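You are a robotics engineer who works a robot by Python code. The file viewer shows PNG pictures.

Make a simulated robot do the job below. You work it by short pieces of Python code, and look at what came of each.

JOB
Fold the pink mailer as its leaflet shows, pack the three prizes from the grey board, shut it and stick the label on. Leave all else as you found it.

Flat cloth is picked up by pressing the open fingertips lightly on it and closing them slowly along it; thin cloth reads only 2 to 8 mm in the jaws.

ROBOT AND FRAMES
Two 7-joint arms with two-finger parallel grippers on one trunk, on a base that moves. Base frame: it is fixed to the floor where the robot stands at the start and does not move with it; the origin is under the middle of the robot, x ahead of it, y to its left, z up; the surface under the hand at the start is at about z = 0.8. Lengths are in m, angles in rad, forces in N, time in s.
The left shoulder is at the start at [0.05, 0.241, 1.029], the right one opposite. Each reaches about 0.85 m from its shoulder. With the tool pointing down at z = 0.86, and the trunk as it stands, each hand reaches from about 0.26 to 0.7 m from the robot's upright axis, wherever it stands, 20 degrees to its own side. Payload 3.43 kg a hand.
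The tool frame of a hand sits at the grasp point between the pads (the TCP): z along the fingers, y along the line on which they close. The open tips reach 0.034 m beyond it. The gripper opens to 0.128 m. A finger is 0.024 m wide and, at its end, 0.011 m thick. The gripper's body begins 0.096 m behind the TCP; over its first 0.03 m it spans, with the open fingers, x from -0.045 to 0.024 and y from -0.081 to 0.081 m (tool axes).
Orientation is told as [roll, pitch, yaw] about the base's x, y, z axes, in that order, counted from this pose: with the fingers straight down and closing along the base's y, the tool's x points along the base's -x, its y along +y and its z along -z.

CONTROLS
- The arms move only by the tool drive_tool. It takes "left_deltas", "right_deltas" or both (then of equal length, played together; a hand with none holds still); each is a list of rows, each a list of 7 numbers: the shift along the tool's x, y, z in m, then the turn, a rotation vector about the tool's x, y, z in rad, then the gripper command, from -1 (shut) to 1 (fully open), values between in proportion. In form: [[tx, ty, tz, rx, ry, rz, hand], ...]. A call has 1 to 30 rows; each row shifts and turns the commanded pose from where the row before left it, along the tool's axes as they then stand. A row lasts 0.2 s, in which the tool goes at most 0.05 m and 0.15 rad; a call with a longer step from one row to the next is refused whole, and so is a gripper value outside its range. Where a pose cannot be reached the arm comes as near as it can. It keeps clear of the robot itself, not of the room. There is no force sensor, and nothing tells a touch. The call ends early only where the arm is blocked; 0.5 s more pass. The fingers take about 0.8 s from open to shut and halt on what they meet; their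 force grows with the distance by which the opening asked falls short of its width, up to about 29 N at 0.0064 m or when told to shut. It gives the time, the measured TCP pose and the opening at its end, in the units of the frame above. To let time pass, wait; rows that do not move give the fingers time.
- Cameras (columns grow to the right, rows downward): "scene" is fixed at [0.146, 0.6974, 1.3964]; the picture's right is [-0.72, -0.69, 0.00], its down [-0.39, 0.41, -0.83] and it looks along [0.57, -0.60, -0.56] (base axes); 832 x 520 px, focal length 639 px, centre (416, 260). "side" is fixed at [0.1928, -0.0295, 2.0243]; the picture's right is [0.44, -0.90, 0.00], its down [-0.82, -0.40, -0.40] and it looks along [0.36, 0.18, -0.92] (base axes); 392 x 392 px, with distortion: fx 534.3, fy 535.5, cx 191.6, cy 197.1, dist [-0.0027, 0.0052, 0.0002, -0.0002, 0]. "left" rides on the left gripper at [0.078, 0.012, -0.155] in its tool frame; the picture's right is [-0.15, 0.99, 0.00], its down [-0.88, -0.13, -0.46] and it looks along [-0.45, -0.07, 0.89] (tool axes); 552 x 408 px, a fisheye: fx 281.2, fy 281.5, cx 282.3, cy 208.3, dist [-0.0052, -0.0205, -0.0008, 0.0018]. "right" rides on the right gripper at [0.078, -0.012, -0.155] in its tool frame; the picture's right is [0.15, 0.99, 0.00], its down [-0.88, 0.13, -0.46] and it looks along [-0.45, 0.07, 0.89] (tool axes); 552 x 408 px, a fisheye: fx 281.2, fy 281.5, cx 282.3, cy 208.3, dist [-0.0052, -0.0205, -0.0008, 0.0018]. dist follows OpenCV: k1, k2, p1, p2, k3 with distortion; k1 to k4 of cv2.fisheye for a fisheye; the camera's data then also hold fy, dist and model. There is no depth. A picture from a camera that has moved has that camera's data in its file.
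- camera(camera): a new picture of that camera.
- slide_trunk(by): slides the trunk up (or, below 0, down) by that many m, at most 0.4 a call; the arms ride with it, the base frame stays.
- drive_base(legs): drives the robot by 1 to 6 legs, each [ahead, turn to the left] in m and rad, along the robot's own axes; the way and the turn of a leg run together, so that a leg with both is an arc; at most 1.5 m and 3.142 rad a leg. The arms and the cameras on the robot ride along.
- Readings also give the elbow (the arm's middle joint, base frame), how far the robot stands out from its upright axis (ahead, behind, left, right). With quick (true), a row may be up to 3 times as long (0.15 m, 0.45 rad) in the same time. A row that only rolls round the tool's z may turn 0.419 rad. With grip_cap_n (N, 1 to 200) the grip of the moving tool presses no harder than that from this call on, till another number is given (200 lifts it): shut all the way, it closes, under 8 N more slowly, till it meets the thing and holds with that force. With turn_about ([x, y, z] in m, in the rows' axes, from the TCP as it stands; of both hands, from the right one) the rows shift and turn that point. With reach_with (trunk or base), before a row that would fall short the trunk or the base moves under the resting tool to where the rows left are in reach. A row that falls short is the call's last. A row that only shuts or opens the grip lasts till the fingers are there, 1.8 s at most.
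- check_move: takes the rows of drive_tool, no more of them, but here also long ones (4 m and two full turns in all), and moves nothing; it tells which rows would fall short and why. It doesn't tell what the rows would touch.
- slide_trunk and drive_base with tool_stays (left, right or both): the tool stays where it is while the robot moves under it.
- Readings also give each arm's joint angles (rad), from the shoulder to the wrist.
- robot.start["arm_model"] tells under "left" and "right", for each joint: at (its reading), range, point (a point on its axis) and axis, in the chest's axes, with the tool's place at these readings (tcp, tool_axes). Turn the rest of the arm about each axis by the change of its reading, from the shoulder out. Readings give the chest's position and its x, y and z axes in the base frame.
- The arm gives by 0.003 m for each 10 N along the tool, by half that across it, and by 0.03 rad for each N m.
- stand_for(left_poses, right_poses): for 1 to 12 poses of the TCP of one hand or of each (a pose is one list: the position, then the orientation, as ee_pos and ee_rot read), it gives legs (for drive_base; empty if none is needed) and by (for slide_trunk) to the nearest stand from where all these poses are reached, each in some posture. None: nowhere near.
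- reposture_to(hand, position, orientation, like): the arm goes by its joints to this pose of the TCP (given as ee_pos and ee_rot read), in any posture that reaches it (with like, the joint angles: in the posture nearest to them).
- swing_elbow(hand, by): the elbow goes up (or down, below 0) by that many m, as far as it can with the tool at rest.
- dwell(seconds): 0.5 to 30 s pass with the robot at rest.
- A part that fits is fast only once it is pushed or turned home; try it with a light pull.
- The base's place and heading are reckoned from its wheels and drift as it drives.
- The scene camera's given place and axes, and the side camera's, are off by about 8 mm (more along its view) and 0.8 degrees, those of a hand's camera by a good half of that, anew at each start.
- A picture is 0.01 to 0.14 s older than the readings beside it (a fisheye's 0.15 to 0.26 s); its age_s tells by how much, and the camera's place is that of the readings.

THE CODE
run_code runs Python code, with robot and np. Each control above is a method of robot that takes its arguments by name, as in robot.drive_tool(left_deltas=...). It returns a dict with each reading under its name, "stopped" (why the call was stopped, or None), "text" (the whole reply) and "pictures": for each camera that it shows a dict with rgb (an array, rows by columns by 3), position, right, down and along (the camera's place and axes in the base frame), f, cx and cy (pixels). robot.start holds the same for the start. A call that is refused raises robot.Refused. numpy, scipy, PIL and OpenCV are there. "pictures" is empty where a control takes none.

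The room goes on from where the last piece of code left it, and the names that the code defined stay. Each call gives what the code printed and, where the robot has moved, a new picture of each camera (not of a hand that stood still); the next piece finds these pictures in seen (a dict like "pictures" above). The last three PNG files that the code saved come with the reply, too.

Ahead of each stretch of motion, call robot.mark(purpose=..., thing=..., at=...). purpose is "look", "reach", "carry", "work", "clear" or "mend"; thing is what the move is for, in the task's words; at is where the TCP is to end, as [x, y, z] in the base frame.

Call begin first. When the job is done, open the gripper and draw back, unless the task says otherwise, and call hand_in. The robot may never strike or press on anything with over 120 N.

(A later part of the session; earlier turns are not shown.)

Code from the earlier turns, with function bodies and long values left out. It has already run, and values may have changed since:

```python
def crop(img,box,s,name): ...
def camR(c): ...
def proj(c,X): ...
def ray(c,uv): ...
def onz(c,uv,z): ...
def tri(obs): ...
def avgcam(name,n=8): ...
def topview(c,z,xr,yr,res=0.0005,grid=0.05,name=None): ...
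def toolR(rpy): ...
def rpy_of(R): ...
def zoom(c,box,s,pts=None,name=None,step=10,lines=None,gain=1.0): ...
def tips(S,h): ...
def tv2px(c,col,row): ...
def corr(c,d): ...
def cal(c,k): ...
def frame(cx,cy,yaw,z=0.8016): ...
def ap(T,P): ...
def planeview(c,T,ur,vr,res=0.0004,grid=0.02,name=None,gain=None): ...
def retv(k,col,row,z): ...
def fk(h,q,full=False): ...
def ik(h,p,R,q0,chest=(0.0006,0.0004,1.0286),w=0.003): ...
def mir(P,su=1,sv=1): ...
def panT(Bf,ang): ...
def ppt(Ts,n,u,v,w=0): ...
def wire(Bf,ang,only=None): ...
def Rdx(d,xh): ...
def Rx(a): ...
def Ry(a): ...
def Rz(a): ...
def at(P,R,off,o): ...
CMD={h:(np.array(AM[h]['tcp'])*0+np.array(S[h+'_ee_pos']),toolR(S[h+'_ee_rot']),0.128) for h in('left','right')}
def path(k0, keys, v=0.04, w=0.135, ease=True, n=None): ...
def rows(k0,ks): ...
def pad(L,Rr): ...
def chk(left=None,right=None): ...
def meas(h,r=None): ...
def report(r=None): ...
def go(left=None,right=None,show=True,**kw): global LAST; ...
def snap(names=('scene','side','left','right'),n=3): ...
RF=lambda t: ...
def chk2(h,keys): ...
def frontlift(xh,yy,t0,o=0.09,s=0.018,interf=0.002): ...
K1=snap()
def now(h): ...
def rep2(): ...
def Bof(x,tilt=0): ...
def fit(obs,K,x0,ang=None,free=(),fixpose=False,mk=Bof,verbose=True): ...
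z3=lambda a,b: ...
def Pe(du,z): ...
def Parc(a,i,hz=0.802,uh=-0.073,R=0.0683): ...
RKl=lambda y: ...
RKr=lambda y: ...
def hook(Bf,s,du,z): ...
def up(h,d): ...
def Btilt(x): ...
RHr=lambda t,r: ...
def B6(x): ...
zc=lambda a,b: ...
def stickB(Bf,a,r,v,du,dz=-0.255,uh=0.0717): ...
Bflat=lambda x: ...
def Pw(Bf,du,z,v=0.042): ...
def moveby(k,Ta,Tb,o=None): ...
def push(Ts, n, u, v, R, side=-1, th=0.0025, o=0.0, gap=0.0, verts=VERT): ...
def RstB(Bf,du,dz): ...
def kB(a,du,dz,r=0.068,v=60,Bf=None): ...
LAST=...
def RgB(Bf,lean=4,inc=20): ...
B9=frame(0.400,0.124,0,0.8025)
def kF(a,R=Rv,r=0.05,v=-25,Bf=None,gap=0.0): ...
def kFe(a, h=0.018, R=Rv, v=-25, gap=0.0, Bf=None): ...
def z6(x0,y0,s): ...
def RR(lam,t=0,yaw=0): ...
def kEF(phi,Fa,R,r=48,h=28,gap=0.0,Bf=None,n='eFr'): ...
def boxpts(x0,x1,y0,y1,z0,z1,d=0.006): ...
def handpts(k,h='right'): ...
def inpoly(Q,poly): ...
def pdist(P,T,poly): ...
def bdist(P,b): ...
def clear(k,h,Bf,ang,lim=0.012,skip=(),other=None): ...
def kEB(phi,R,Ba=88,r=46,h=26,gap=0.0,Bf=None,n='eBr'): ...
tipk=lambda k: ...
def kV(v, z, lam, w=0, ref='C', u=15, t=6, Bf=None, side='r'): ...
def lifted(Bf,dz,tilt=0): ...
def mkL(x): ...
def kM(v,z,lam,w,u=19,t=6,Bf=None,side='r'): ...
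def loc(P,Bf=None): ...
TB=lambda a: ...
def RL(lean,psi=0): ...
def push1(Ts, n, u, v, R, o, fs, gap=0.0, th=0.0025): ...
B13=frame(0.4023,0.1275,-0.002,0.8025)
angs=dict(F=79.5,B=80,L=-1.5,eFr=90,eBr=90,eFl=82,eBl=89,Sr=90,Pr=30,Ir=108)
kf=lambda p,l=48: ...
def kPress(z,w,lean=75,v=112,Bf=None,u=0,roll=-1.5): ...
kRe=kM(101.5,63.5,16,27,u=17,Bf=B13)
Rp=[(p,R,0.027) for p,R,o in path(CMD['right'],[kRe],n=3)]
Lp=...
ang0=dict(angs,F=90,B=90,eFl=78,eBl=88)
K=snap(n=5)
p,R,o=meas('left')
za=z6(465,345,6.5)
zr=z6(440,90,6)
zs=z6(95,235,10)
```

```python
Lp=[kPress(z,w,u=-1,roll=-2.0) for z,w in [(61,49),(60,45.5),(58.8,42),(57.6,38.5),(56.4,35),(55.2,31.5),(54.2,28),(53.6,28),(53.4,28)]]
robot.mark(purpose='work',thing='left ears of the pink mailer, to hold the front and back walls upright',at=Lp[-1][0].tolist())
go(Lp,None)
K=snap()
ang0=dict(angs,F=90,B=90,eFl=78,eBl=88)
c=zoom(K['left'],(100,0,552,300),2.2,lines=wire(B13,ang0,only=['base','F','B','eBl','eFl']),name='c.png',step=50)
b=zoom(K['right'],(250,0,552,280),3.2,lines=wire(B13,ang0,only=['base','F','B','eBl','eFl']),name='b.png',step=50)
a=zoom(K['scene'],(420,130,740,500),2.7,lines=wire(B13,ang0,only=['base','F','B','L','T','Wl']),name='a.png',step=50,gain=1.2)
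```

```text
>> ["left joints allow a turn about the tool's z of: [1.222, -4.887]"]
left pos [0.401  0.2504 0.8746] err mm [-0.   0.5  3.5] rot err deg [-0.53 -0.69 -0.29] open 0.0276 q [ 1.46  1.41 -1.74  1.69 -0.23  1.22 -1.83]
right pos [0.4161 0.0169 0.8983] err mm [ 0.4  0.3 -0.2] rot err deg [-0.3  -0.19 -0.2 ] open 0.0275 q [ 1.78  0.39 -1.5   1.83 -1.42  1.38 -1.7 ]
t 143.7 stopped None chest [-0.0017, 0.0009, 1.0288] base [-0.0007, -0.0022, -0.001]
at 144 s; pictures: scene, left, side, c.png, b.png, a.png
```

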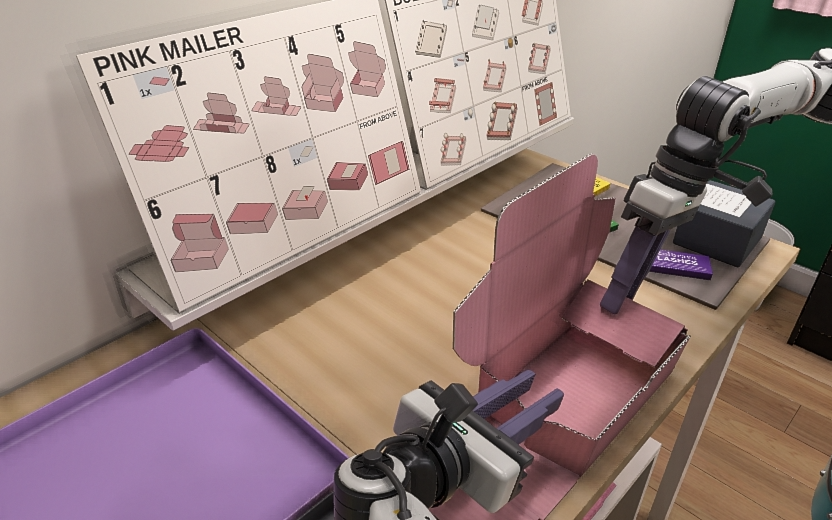

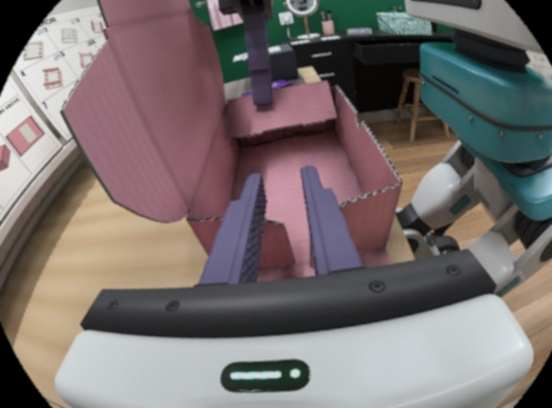

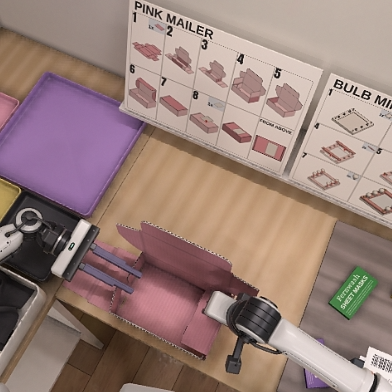

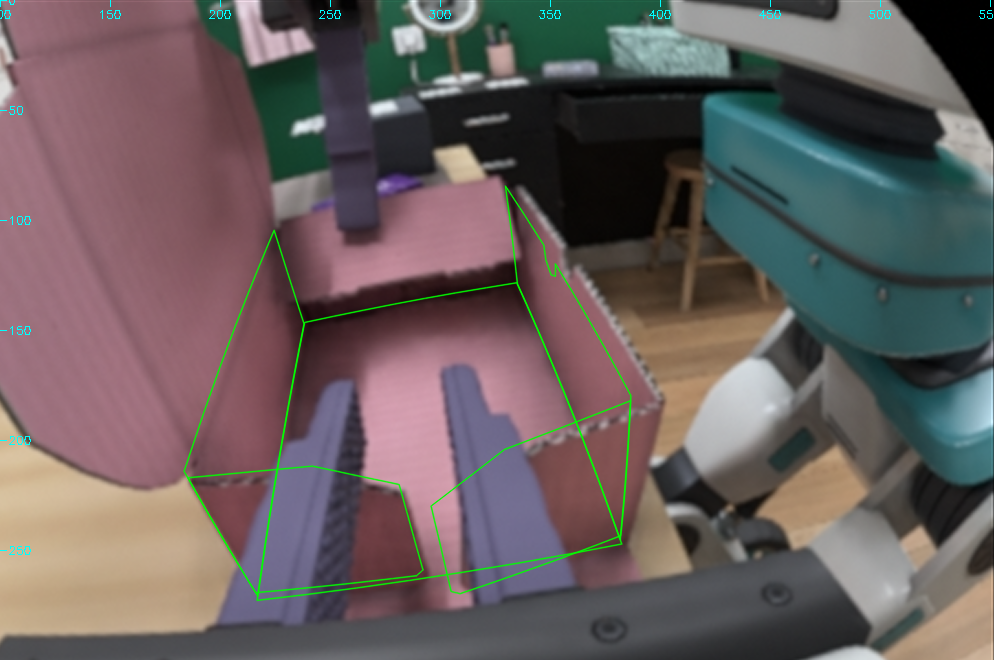

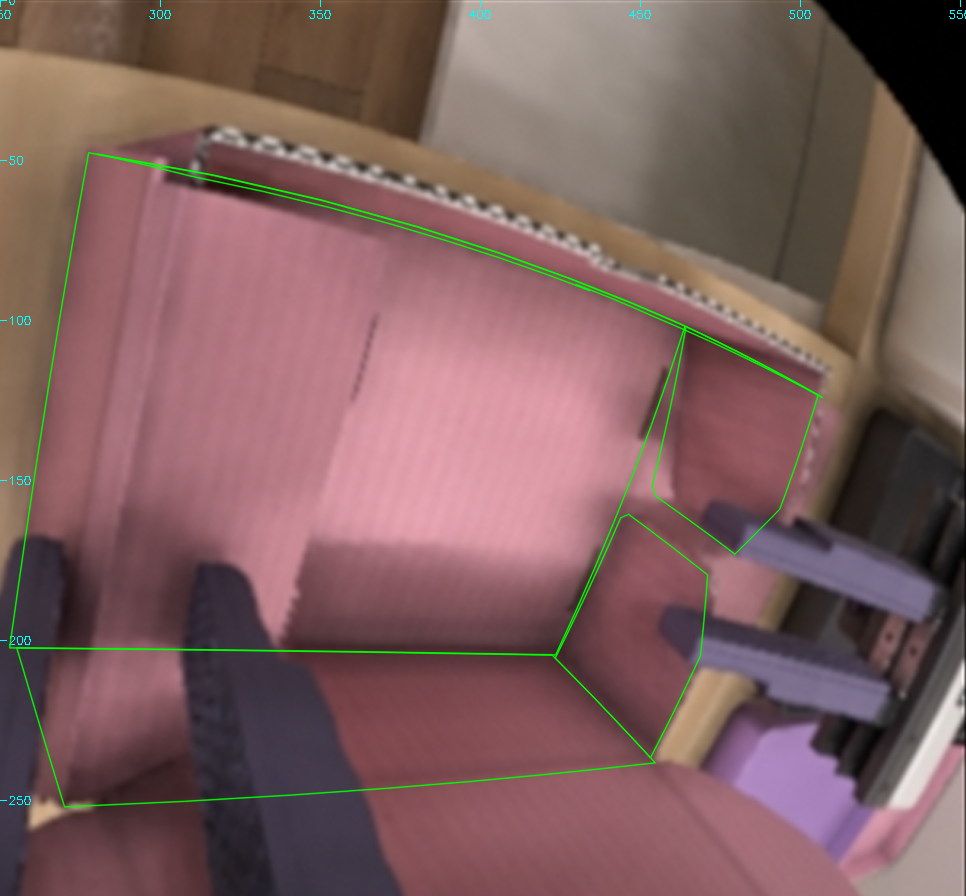

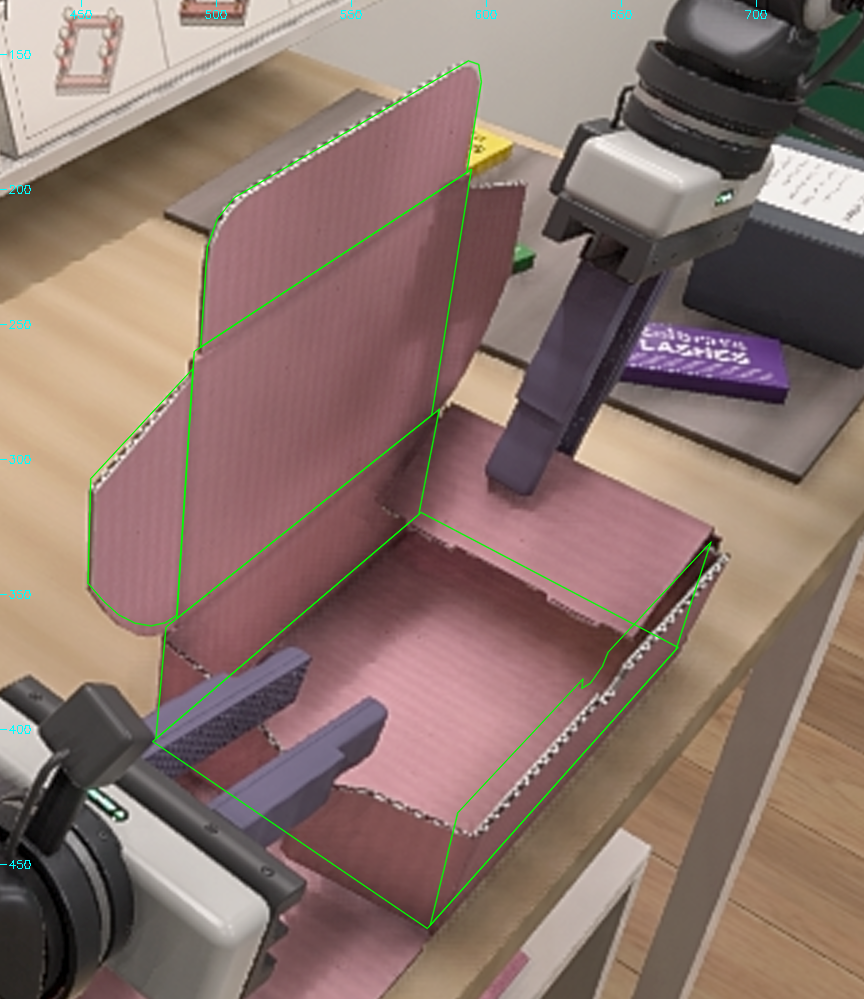

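```python
p,R,o=CMD['left']; piv=p+R@np.array([-0.012,-(o/2+0.011),0.014]); Rn=Ry(-5)
kL=(piv+Rn@(p-piv)+[0,0,0.0008],Rn@R,o)
robot.mark(purpose='work',thing='right inner wall of the pink mailer',at=kM(100,36,4,27,u=17,Bf=B13)[0].tolist())
go(path(CMD['left'],[kL],n=2),None,show=False)
def zerr(h='right'): return (meas(h)[0]-CMD[h][0])[2]*1000
ok=True
for seg in ([(100.6,59,14),(100.2,54,11),(100,50,9)],[(100,45,7),(100,40,5),(100,36,4)]):
    go(None,[kM(v,z,l,27,u=17,Bf=B13) for v,z,l in seg])
    if zerr()>6: ok=False; break
K=snap()
b=zoom(K['right'],(200,0,552,280),2.8,name='b.png',step=50)
a=zoom(K['scene'],(520,220,740,420),4.5,lines=wire(B13,dict(ang0,Pr=75,Ir=77),only=['base','F','Sr','Pr','Ir']),name='a.png',step=50,gain=1.3)
```

```text
>> ["left joints allow a turn about the tool's z of: [1.047, -5.061]"]
>> ["right joints allow a turn about the tool's z of: [5.411, -1.222]"]
left pos [0.4021 0.2507 0.8744] err mm [2.2 0.8 4.8] rot err deg [-0.45 -0.31 -0.29] open 0.0271 q [ 1.44  1.42 -1.73  1.71 -0.23  1.19 -1.91]
right pos [0.4164 0.0241 0.8873] err mm [0.8 1.9 1.4] rot err deg [-0.06 -0.3   0.05] open 0.0275 q [ 1.8   0.29 -1.54  1.76 -1.43  1.45 -1.66]
t 145.4 stopped None chest [-0.0017, 0.001, 1.0288] base [-0.0007, -0.0022, -0.001]
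>> ["right joints allow a turn about the tool's z of: [5.411, -1.222]"]
left pos [0.4021 0.2508 0.8745] err mm [2.2 0.9 4.9] rot err deg [-0.45 -0.31 -0.29] open 0.0271 q [ 1.44  1.42 -1.73  1.71 -0.23  1.19 -1.91]
right pos [0.4162 0.0257 0.8727] err mm [0.7 0.6 0.5] rot err deg [ 0.12 -0.07  0.13] open 0.027 q [ 1.81  0.22 -1.59  1.71 -1.44  1.49 -1.65]
t 146.5 stopped None chest [-0.0017, 0.001, 1.0288] base [-0.0007, -0.0022, -0.001]
at 146 s; pictures: scene, right, left, side, b.png, a.png
```

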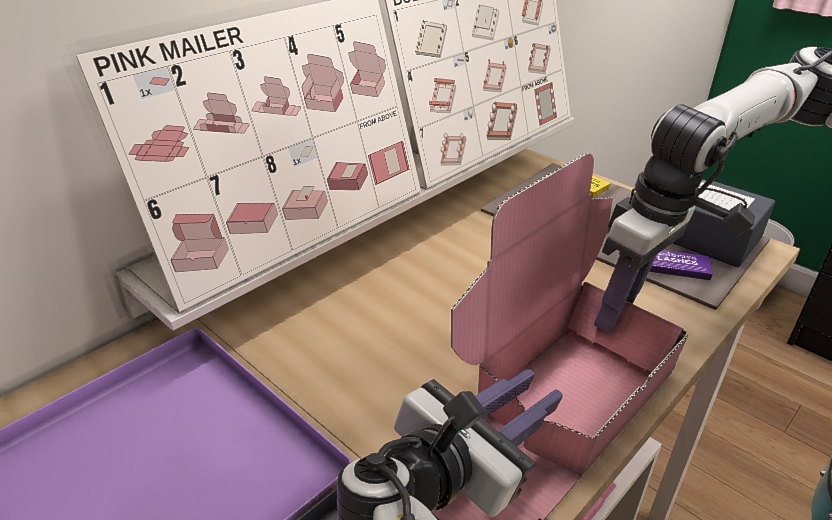

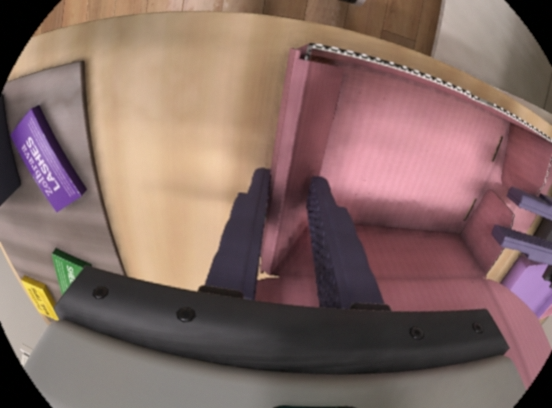

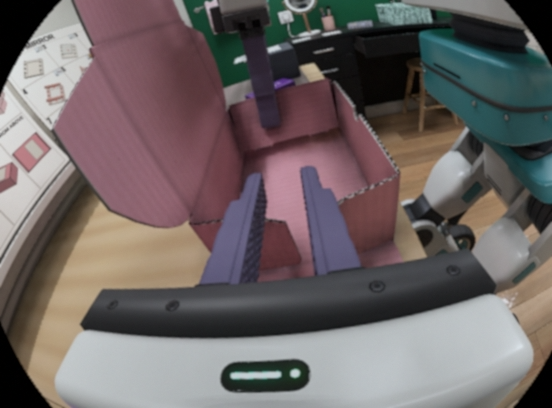

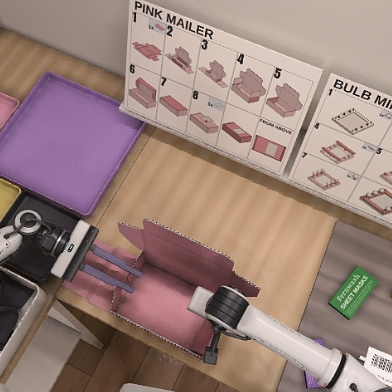

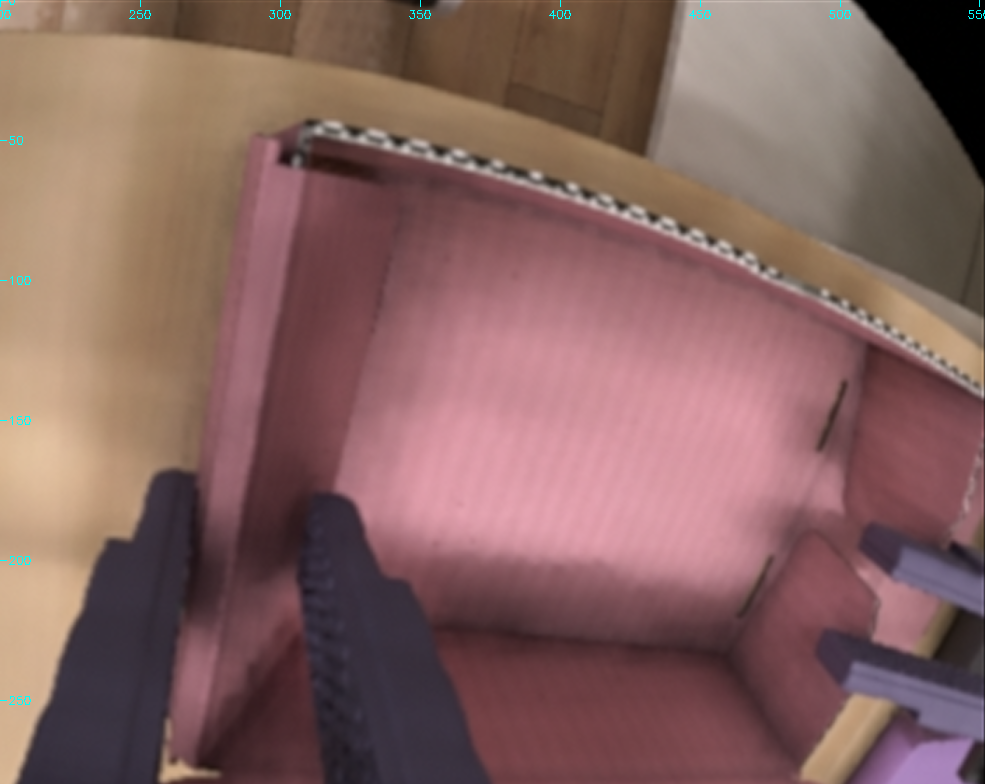

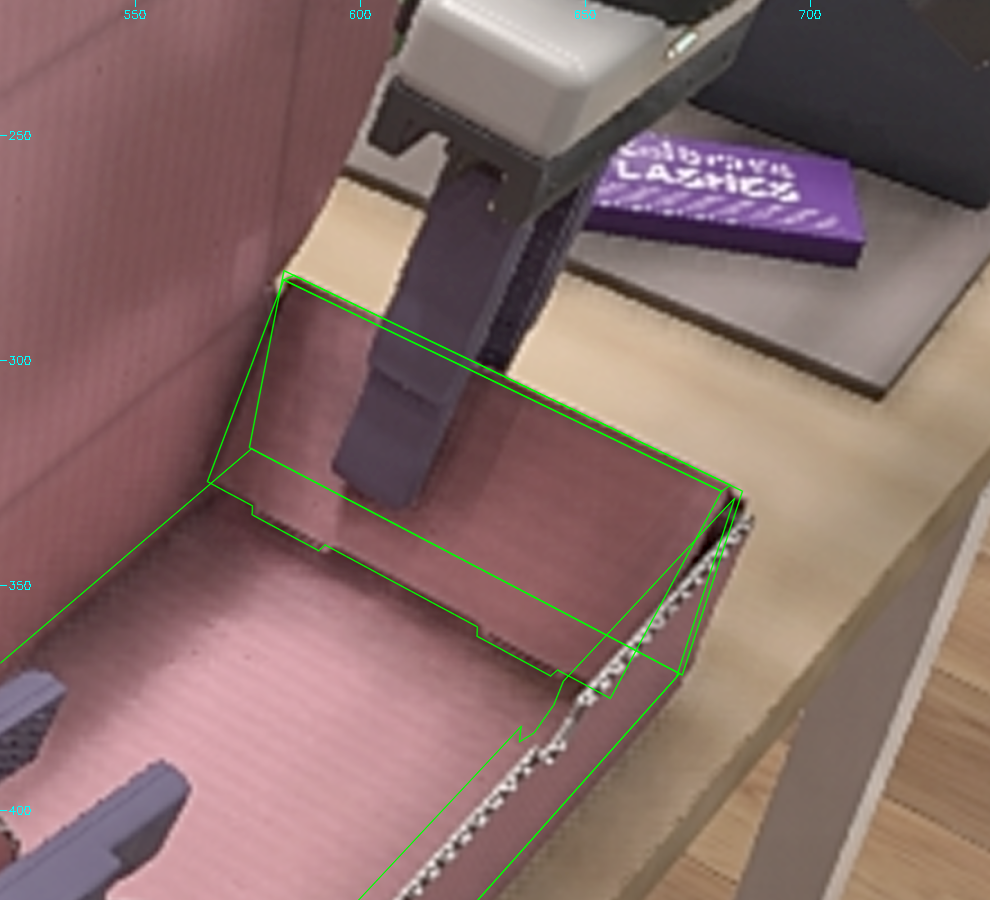

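```python
Rp=[kM(v,z,l,w,u=17,Bf=B13) for v,z,l,w in [(99.8,31,2,27),(99.6,27,0.5,22),(100.5,25.5,0,17),(102.5,25,0,12),(104.5,25,0,6),(106,25,0,0),(106.3,25,0,0),(106.3,25,0,0)]]
robot.mark(purpose='work',thing='right inner wall of the pink mailer',at=Rp[-1][0].tolist())
go(None,Rp)
print(LAST['text'])
K=snap()
b=zoom(K['right'],(230,20,400,290),3.6,name='b.png',step=50,gain=1.3)
a=zoom(K['scene'],(560,260,700,390),7,name='a.png',step=50,gain=1.5)
c=zoom(K['left'],(215,65,365,175),6,name='c.png',step=50,gain=1.5)
```

```text
>> ["right joints allow a turn about the tool's z of: [5.236, -1.222]"]
left pos [0.4021 0.2507 0.8745] err mm [2.2 0.8 4.9] rot err deg [-0.47 -0.36 -0.13] open 0.0272 q [ 1.44  1.42 -1.73  1.71 -0.22  1.19 -1.91]
right pos [0.416  0.0208 0.8631] err mm [ 0.5 -0.4  1.8] rot err deg [ 0.11 -0.42  0.18] open 0.0085 q [ 1.82  0.18 -1.63  1.69 -1.44  1.52 -1.64]
t 148.2 stopped None chest [-0.0017, 0.0009, 1.0291] base [-0.0007, -0.0022, -0.001]
time_s: 148.2
left_ee_pos: [0.4021, 0.2507, 0.8745]
left_ee_rot: [-0.475, 1.287, 1.109]
left_opening: 0.0272
left_joint angles: [1.442, 1.419, -1.731, 1.709, -0.225, 1.194, -1.913]
left_elbow: [0.1154, 0.5449, 1.0164]
right_ee_pos: [0.416, 0.0208, 0.8631]
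right_ee_rot: [0.002, -0.112, 0.001]
right_opening: 0.0085
right_joint angles: [1.824, 0.178, -1.634, 1.689, -1.435, 1.515, -1.641]
right_elbow: [0.3524, -0.2735, 1.1054]
right joints allow a turn about the tool's z of: [5.236, -1.222]
trunk travel left (down, up): [-0.2, 0.201]
robot x, y, heading: [-0.0007, -0.0022, -0.001]
stands out: [0.467, 0.28, 0.6, 0.326]
chest position: [-0.0017, 0.0009, 1.0291]
chest axes: [[1.0, 0.0, 0.0009], [0.0, 1.0, 0.0005], [-0.0009, -0.0005, 1.0]]
at 149 s; pictures: scene, right, side, b.png, a.png, c.png
```

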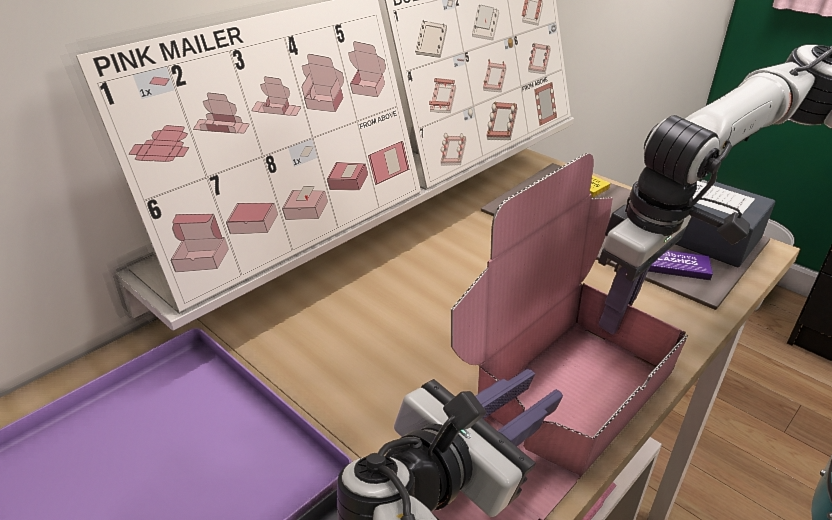

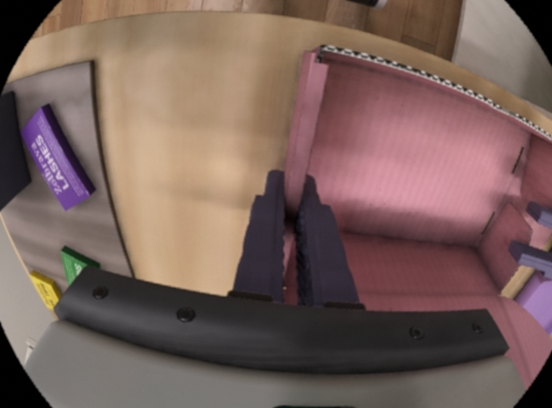

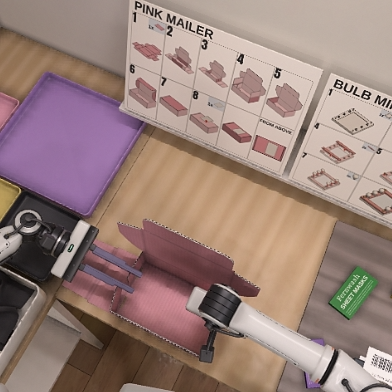

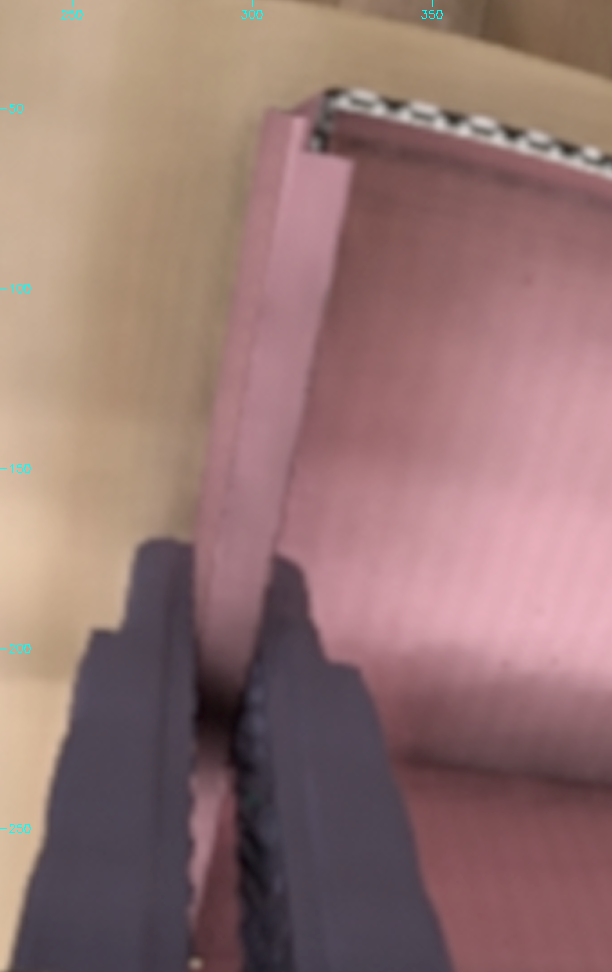

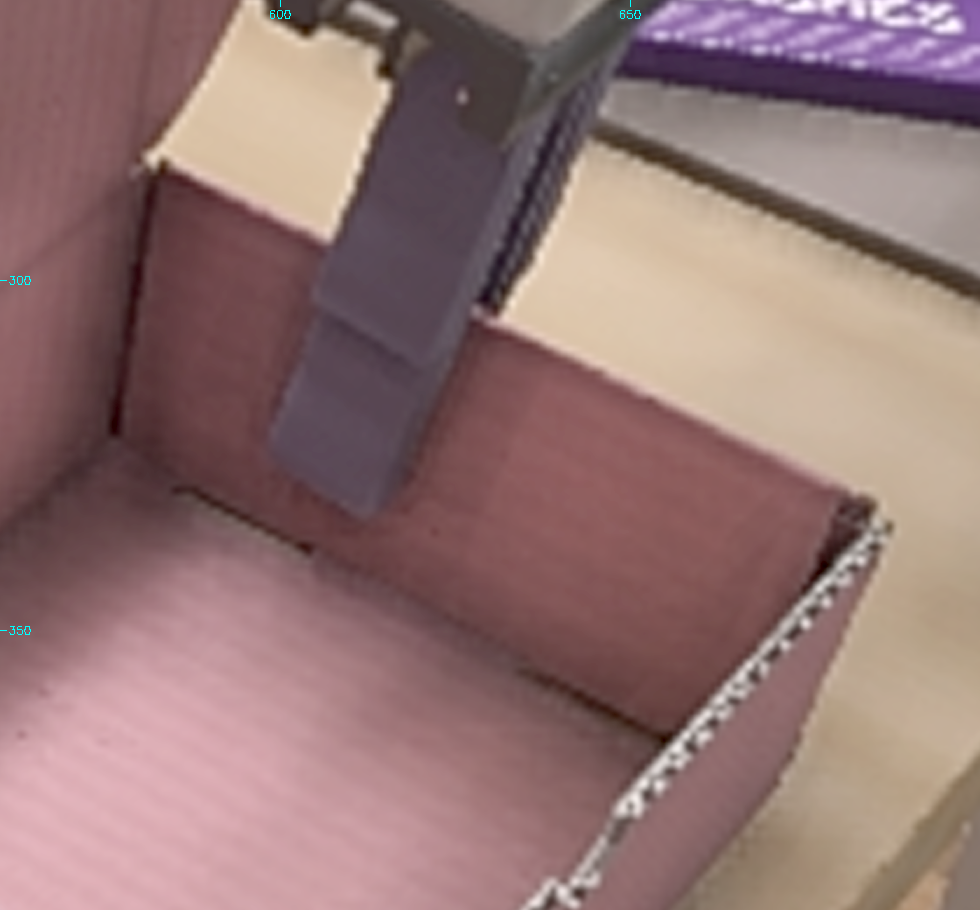

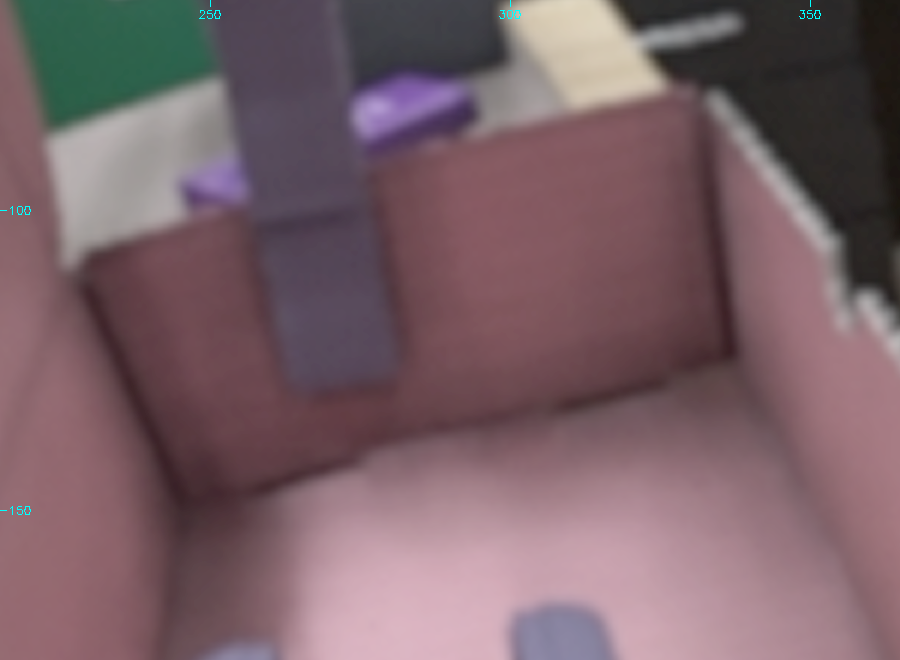

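```python
Kpre=K
robot.mark(purpose='work',thing='right inner wall of the pink mailer',at=kM(106.5,20,0,0,u=17,Bf=B13)[0].tolist())
Rp=[kM(v,z,l,w,u=17,Bf=B13) for v,z,l,w in [(106.5,22,0,0),(106.5,19,0,0),(106.5,19,0,0),(106.5,26,0,0)]]
go(None,Rp)
go(None,[kM(106.5,26,0,26,u=17,Bf=B13)])
K=snap()
b=zoom(K['right'],(230,20,400,290),3.6,name='b.png',step=50,gain=1.3)
a=zoom(K['scene'],(560,260,700,390),7,name='a.png',step=50,gain=1.5)
c=zoom(K['left'],(215,65,365,175),6,name='c.png',step=50,gain=1.5)
```

```text
>> ["right joints allow a turn about the tool's z of: [5.236, -1.222]"]
left pos [0.4021 0.2509 0.8744] err mm [2.2 1.  4.8] rot err deg [-0.47 -0.36 -0.13] open 0.0272 q [ 1.44  1.42 -1.73  1.71 -0.22  1.19 -1.91]
right pos [0.416  0.0208 0.8627] err mm [ 0.5 -0.2  0.4] rot err deg [-0.17 -0.36  0.21] open 0.0084 q [ 1.83  0.18 -1.63  1.69 -1.44  1.52 -1.64]
t 149.6 stopped None chest [-0.0017, 0.001, 1.0289] base [-0.0007, -0.0022, -0.001]
>> ["right joints allow a turn about the tool's z of: [5.236, -1.222]"]
left pos [0.402  0.2509 0.8744] err mm [2.1 1.  4.8] rot err deg [-0.45 -0.33 -0.24] open 0.0272 q [ 1.44  1.42 -1.73  1.71 -0.23  1.19 -1.91]
right pos [0.416  0.0228 0.8632] err mm [0.5 1.8 0.9] rot err deg [-0.11 -0.36  0.22] open 0.0264 q [ 1.82  0.17 -1.63  1.69 -1.44  1.52 -1.64]
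t 150.4 stopped None chest [-0.0017, 0.001, 1.0291] base [-0.0007, -0.0022, -0.001]
at 150 s; pictures: scene, right, side, b.png, a.png, c.png
```

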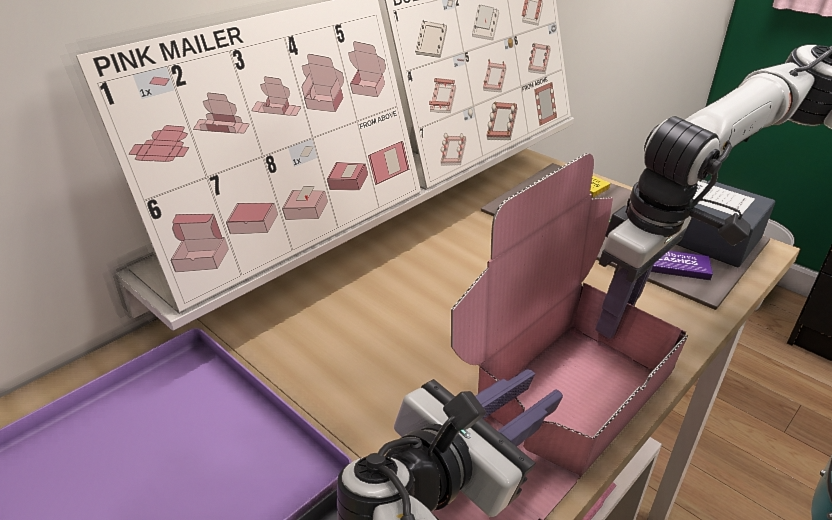

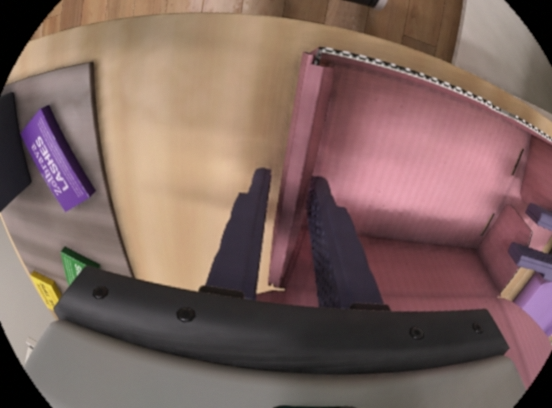

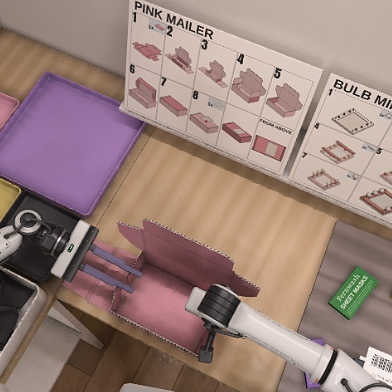

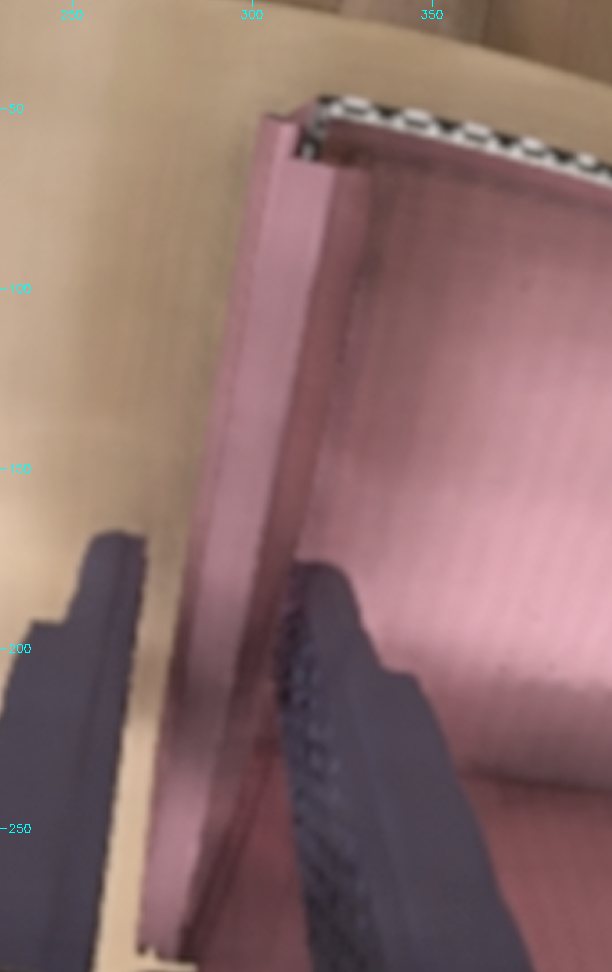

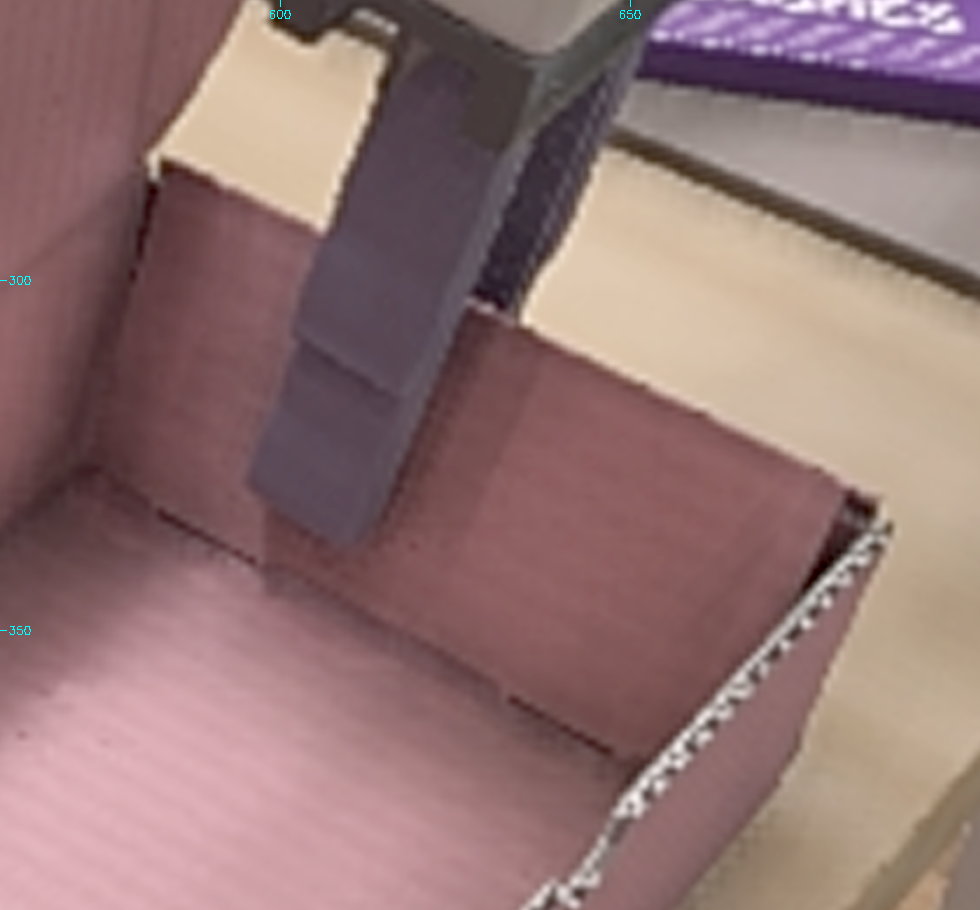

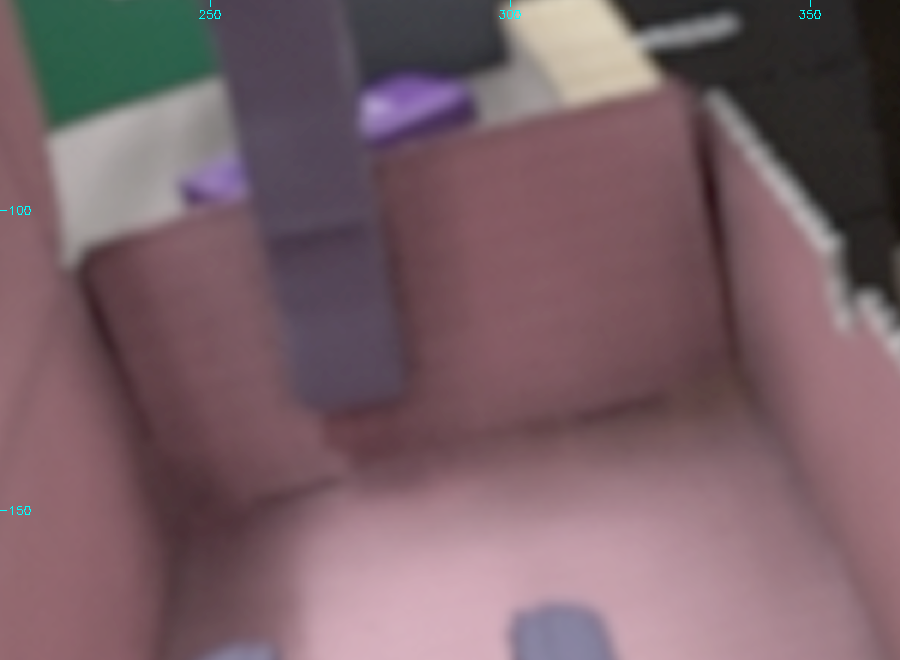

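```python
za=z6(560,260,7); zl=z6(215,65,6)
for nm,Kx,pts in [('squeezed',Kpre,[(175,488),(313,552),(520,670),(665,738)]),('open',K,[(158,512),(258,562),(510,698),(615,755)])]:
    print(nm,[loc(onz(Kx['scene'],za(*p),0.8025)[0],B13) for p in pts])
    print(nm,'z+1.5',[loc(onz(Kx['scene'],za(*p),0.804)[0],B13) for p in pts])
# base corners inside, for reference
print('inner back corner',loc(onz(Kpre['scene'],za(118,436),0.8025)[0],B13),'outer front corner',loc(onz(Kpre['scene'],za(800,755),0.801)[0],B13))
# flat blank views for slot positions
Ts=panT(B9,{})
a=zoom(K1['scene'],(500,200,832,520),3,name='a.png',step=50)
b=zoom(Kpre['scene'],(570,310,680,385),9,name='b.png',step=10,gain=1.6,lines=[[ppt(panT(B13,{}),'base',u,-v) for u,v in [(25,104),(50,104),(50,108.5),(25,108.5),(25,104)]],[ppt(panT(B13,{}),'base',-u,-v) for u,v in [(25,104),(50,104),(50,108.5),(25,108.5),(25,104)]],wire(B13,{},only=['base'])[0]])
c=zoom(Kpre['scene'],(570,310,680,385),9,name='c.png',step=10,gain=1.6)
```

```text
squeezed [array([  50.6, -101.7,    0. ]), array([  20.9, -104.1,    0. ]), array([ -24.7, -101.9,    0. ]), array([ -53.2, -104.1,    0. ])]
squeezed z+1.5 [array([  49.8, -100. ,    1.5]), array([  20.2, -102.4,    1.5]), array([ -25.3, -100.3,    1.5]), array([ -53.7, -102.4,    1.5])]
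open [array([ 49.1, -93. ,   0. ]), array([ 27.1, -93.9,   0. ]), array([-27.1, -93.6,   0. ]), array([-48.6, -93.4,   0. ])]
open z+1.5 [array([ 48.4, -91.4,   1.5]), array([ 26.4, -92.3,   1.5]), array([-27.7, -92. ,   1.5]), array([-49.1, -91.7,   1.5])]
inner back corner [  67.4 -107.5    0. ] outer front corner [ -73.  -119.3   -1.5]
at 150 s; pictures: a.png, b.png, c.png
```

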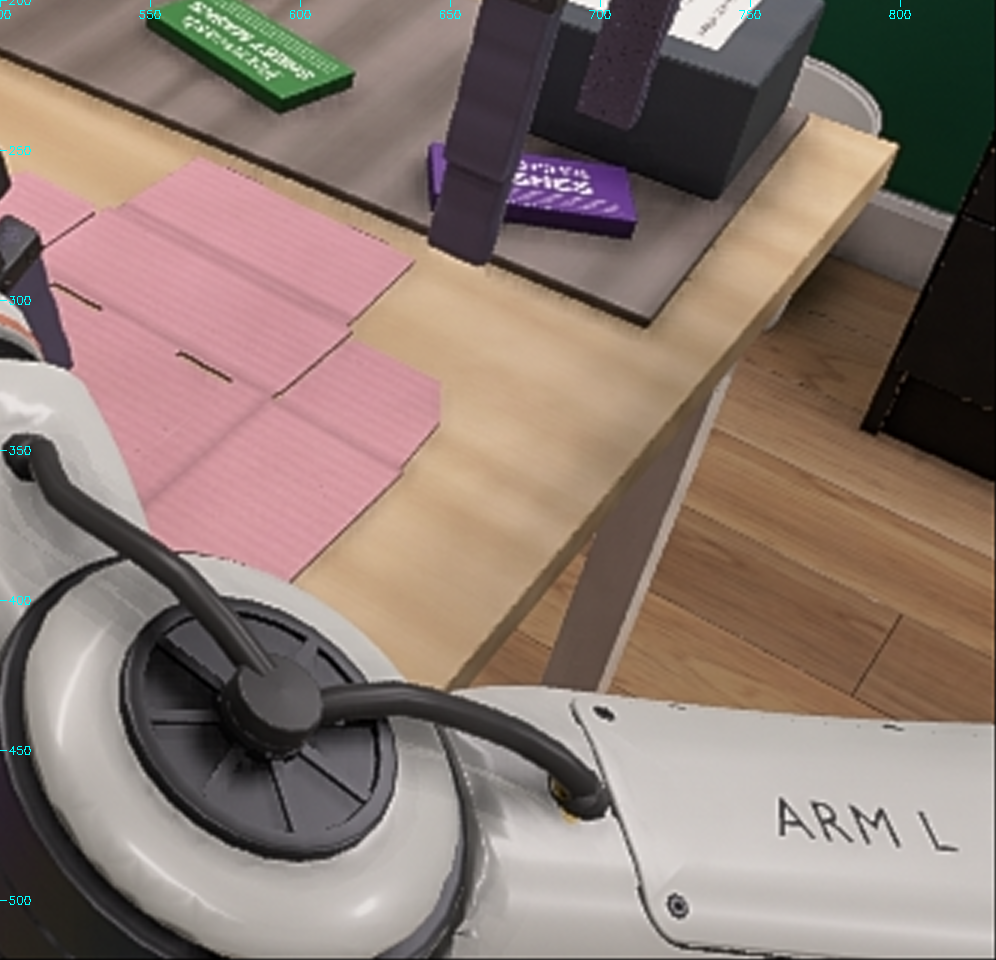

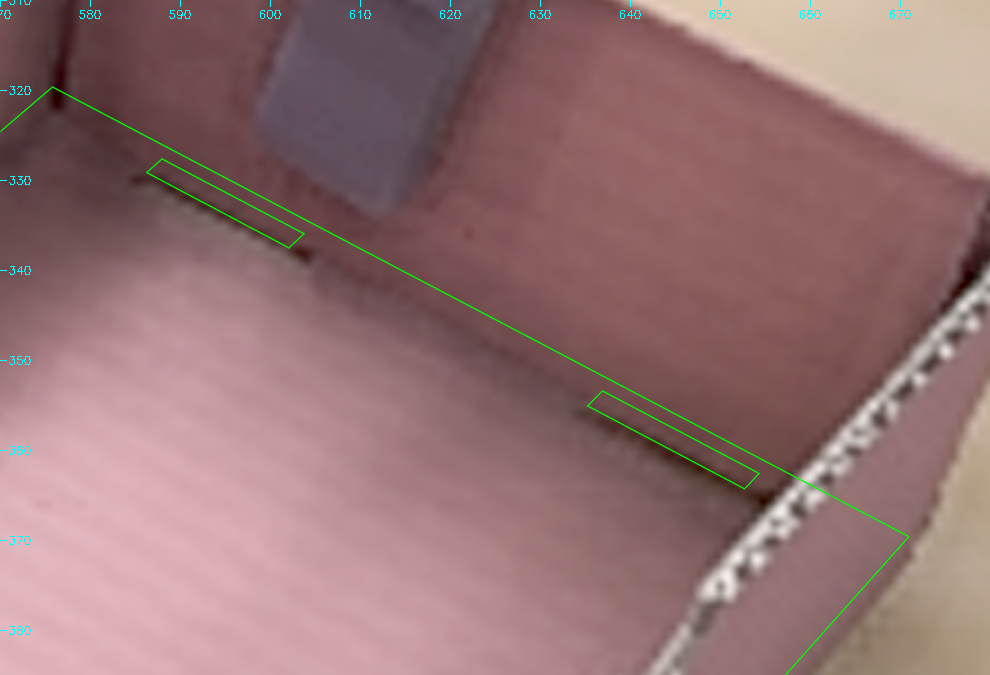

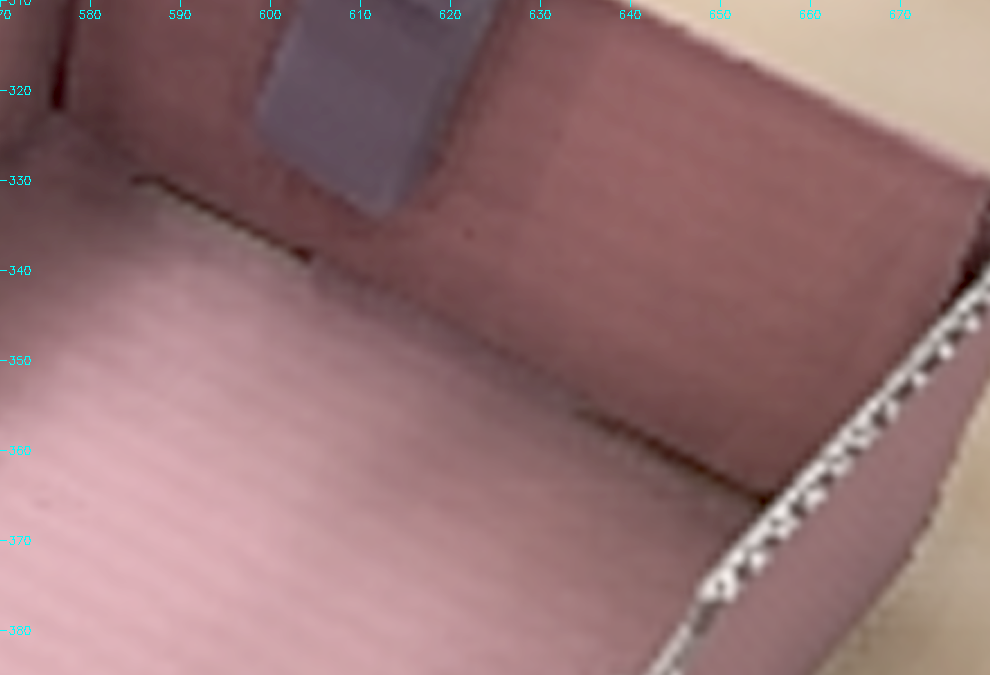

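```python
kq=lambda v,z,l,w: kV(v,z,l,w,'Q',u=14,Bf=B13)
Rp=[kq(95,26,-4,20),kq(100,25,-8,16),kq(104.5,24,-8,12),kq(107.2,23,-8,12),kq(107.3,22,-8,12),kq(107.3,18,-8,12),kq(107.3,14,-8,12),kq(107.3,11,-8,12)]
print(clear(Rp[-1],'right',B13,dict(ang0,F=86,Pr=90,Ir=90),lim=0.02,other=CMD['left'],skip=('Sr','Pr','Ir','eFr','eBr')))
robot.mark(purpose='work',thing='right inner wall of the pink mailer',at=Rp[-1][0].tolist())
go(None,Rp)
K=snap()
b=zoom(K['right'],(260,20,400,160),6.5,name='b.png',step=50,gain=1.3)
a=zoom(K['scene'],(560,260,700,390),7,name='a.png',step=50,gain=1.5)
c=zoom(K['left'],(215,65,365,175),6,name='c.png',step=50,gain=1.5)
print([loc(t,B13) for t in tips(LAST,'right')[[0,4]]])
```

```text
f+/base:8 f+/table:10 f-/base:14 f-/table:13
>> ["right joints allow a turn about the tool's z of: [4.887, -1.396]"]
left pos [0.4018 0.2508 0.8746] err mm [1.9 0.9 5. ] rot err deg [-0.47 -0.36 -0.3 ] open 0.0278 q [ 1.44  1.42 -1.73  1.71 -0.22  1.19 -1.91]
right pos [0.4125 0.0213 0.8553] err mm [0.  2.3 7.5] rot err deg [ 0.95 -0.36  0.39] open 0.0142 q [ 1.84  0.08 -1.67  1.62 -1.43  1.6  -1.62]
t 152.6 stopped None chest [-0.0014, -0.0008, 1.028] base [-0.0007, -0.0022, -0.001]
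[array([   2.3, -103.3,   17.1]), array([   2.2, -117.4,   18.8])]
at 153 s; pictures: scene, right, side, b.png, a.png, c.png
```

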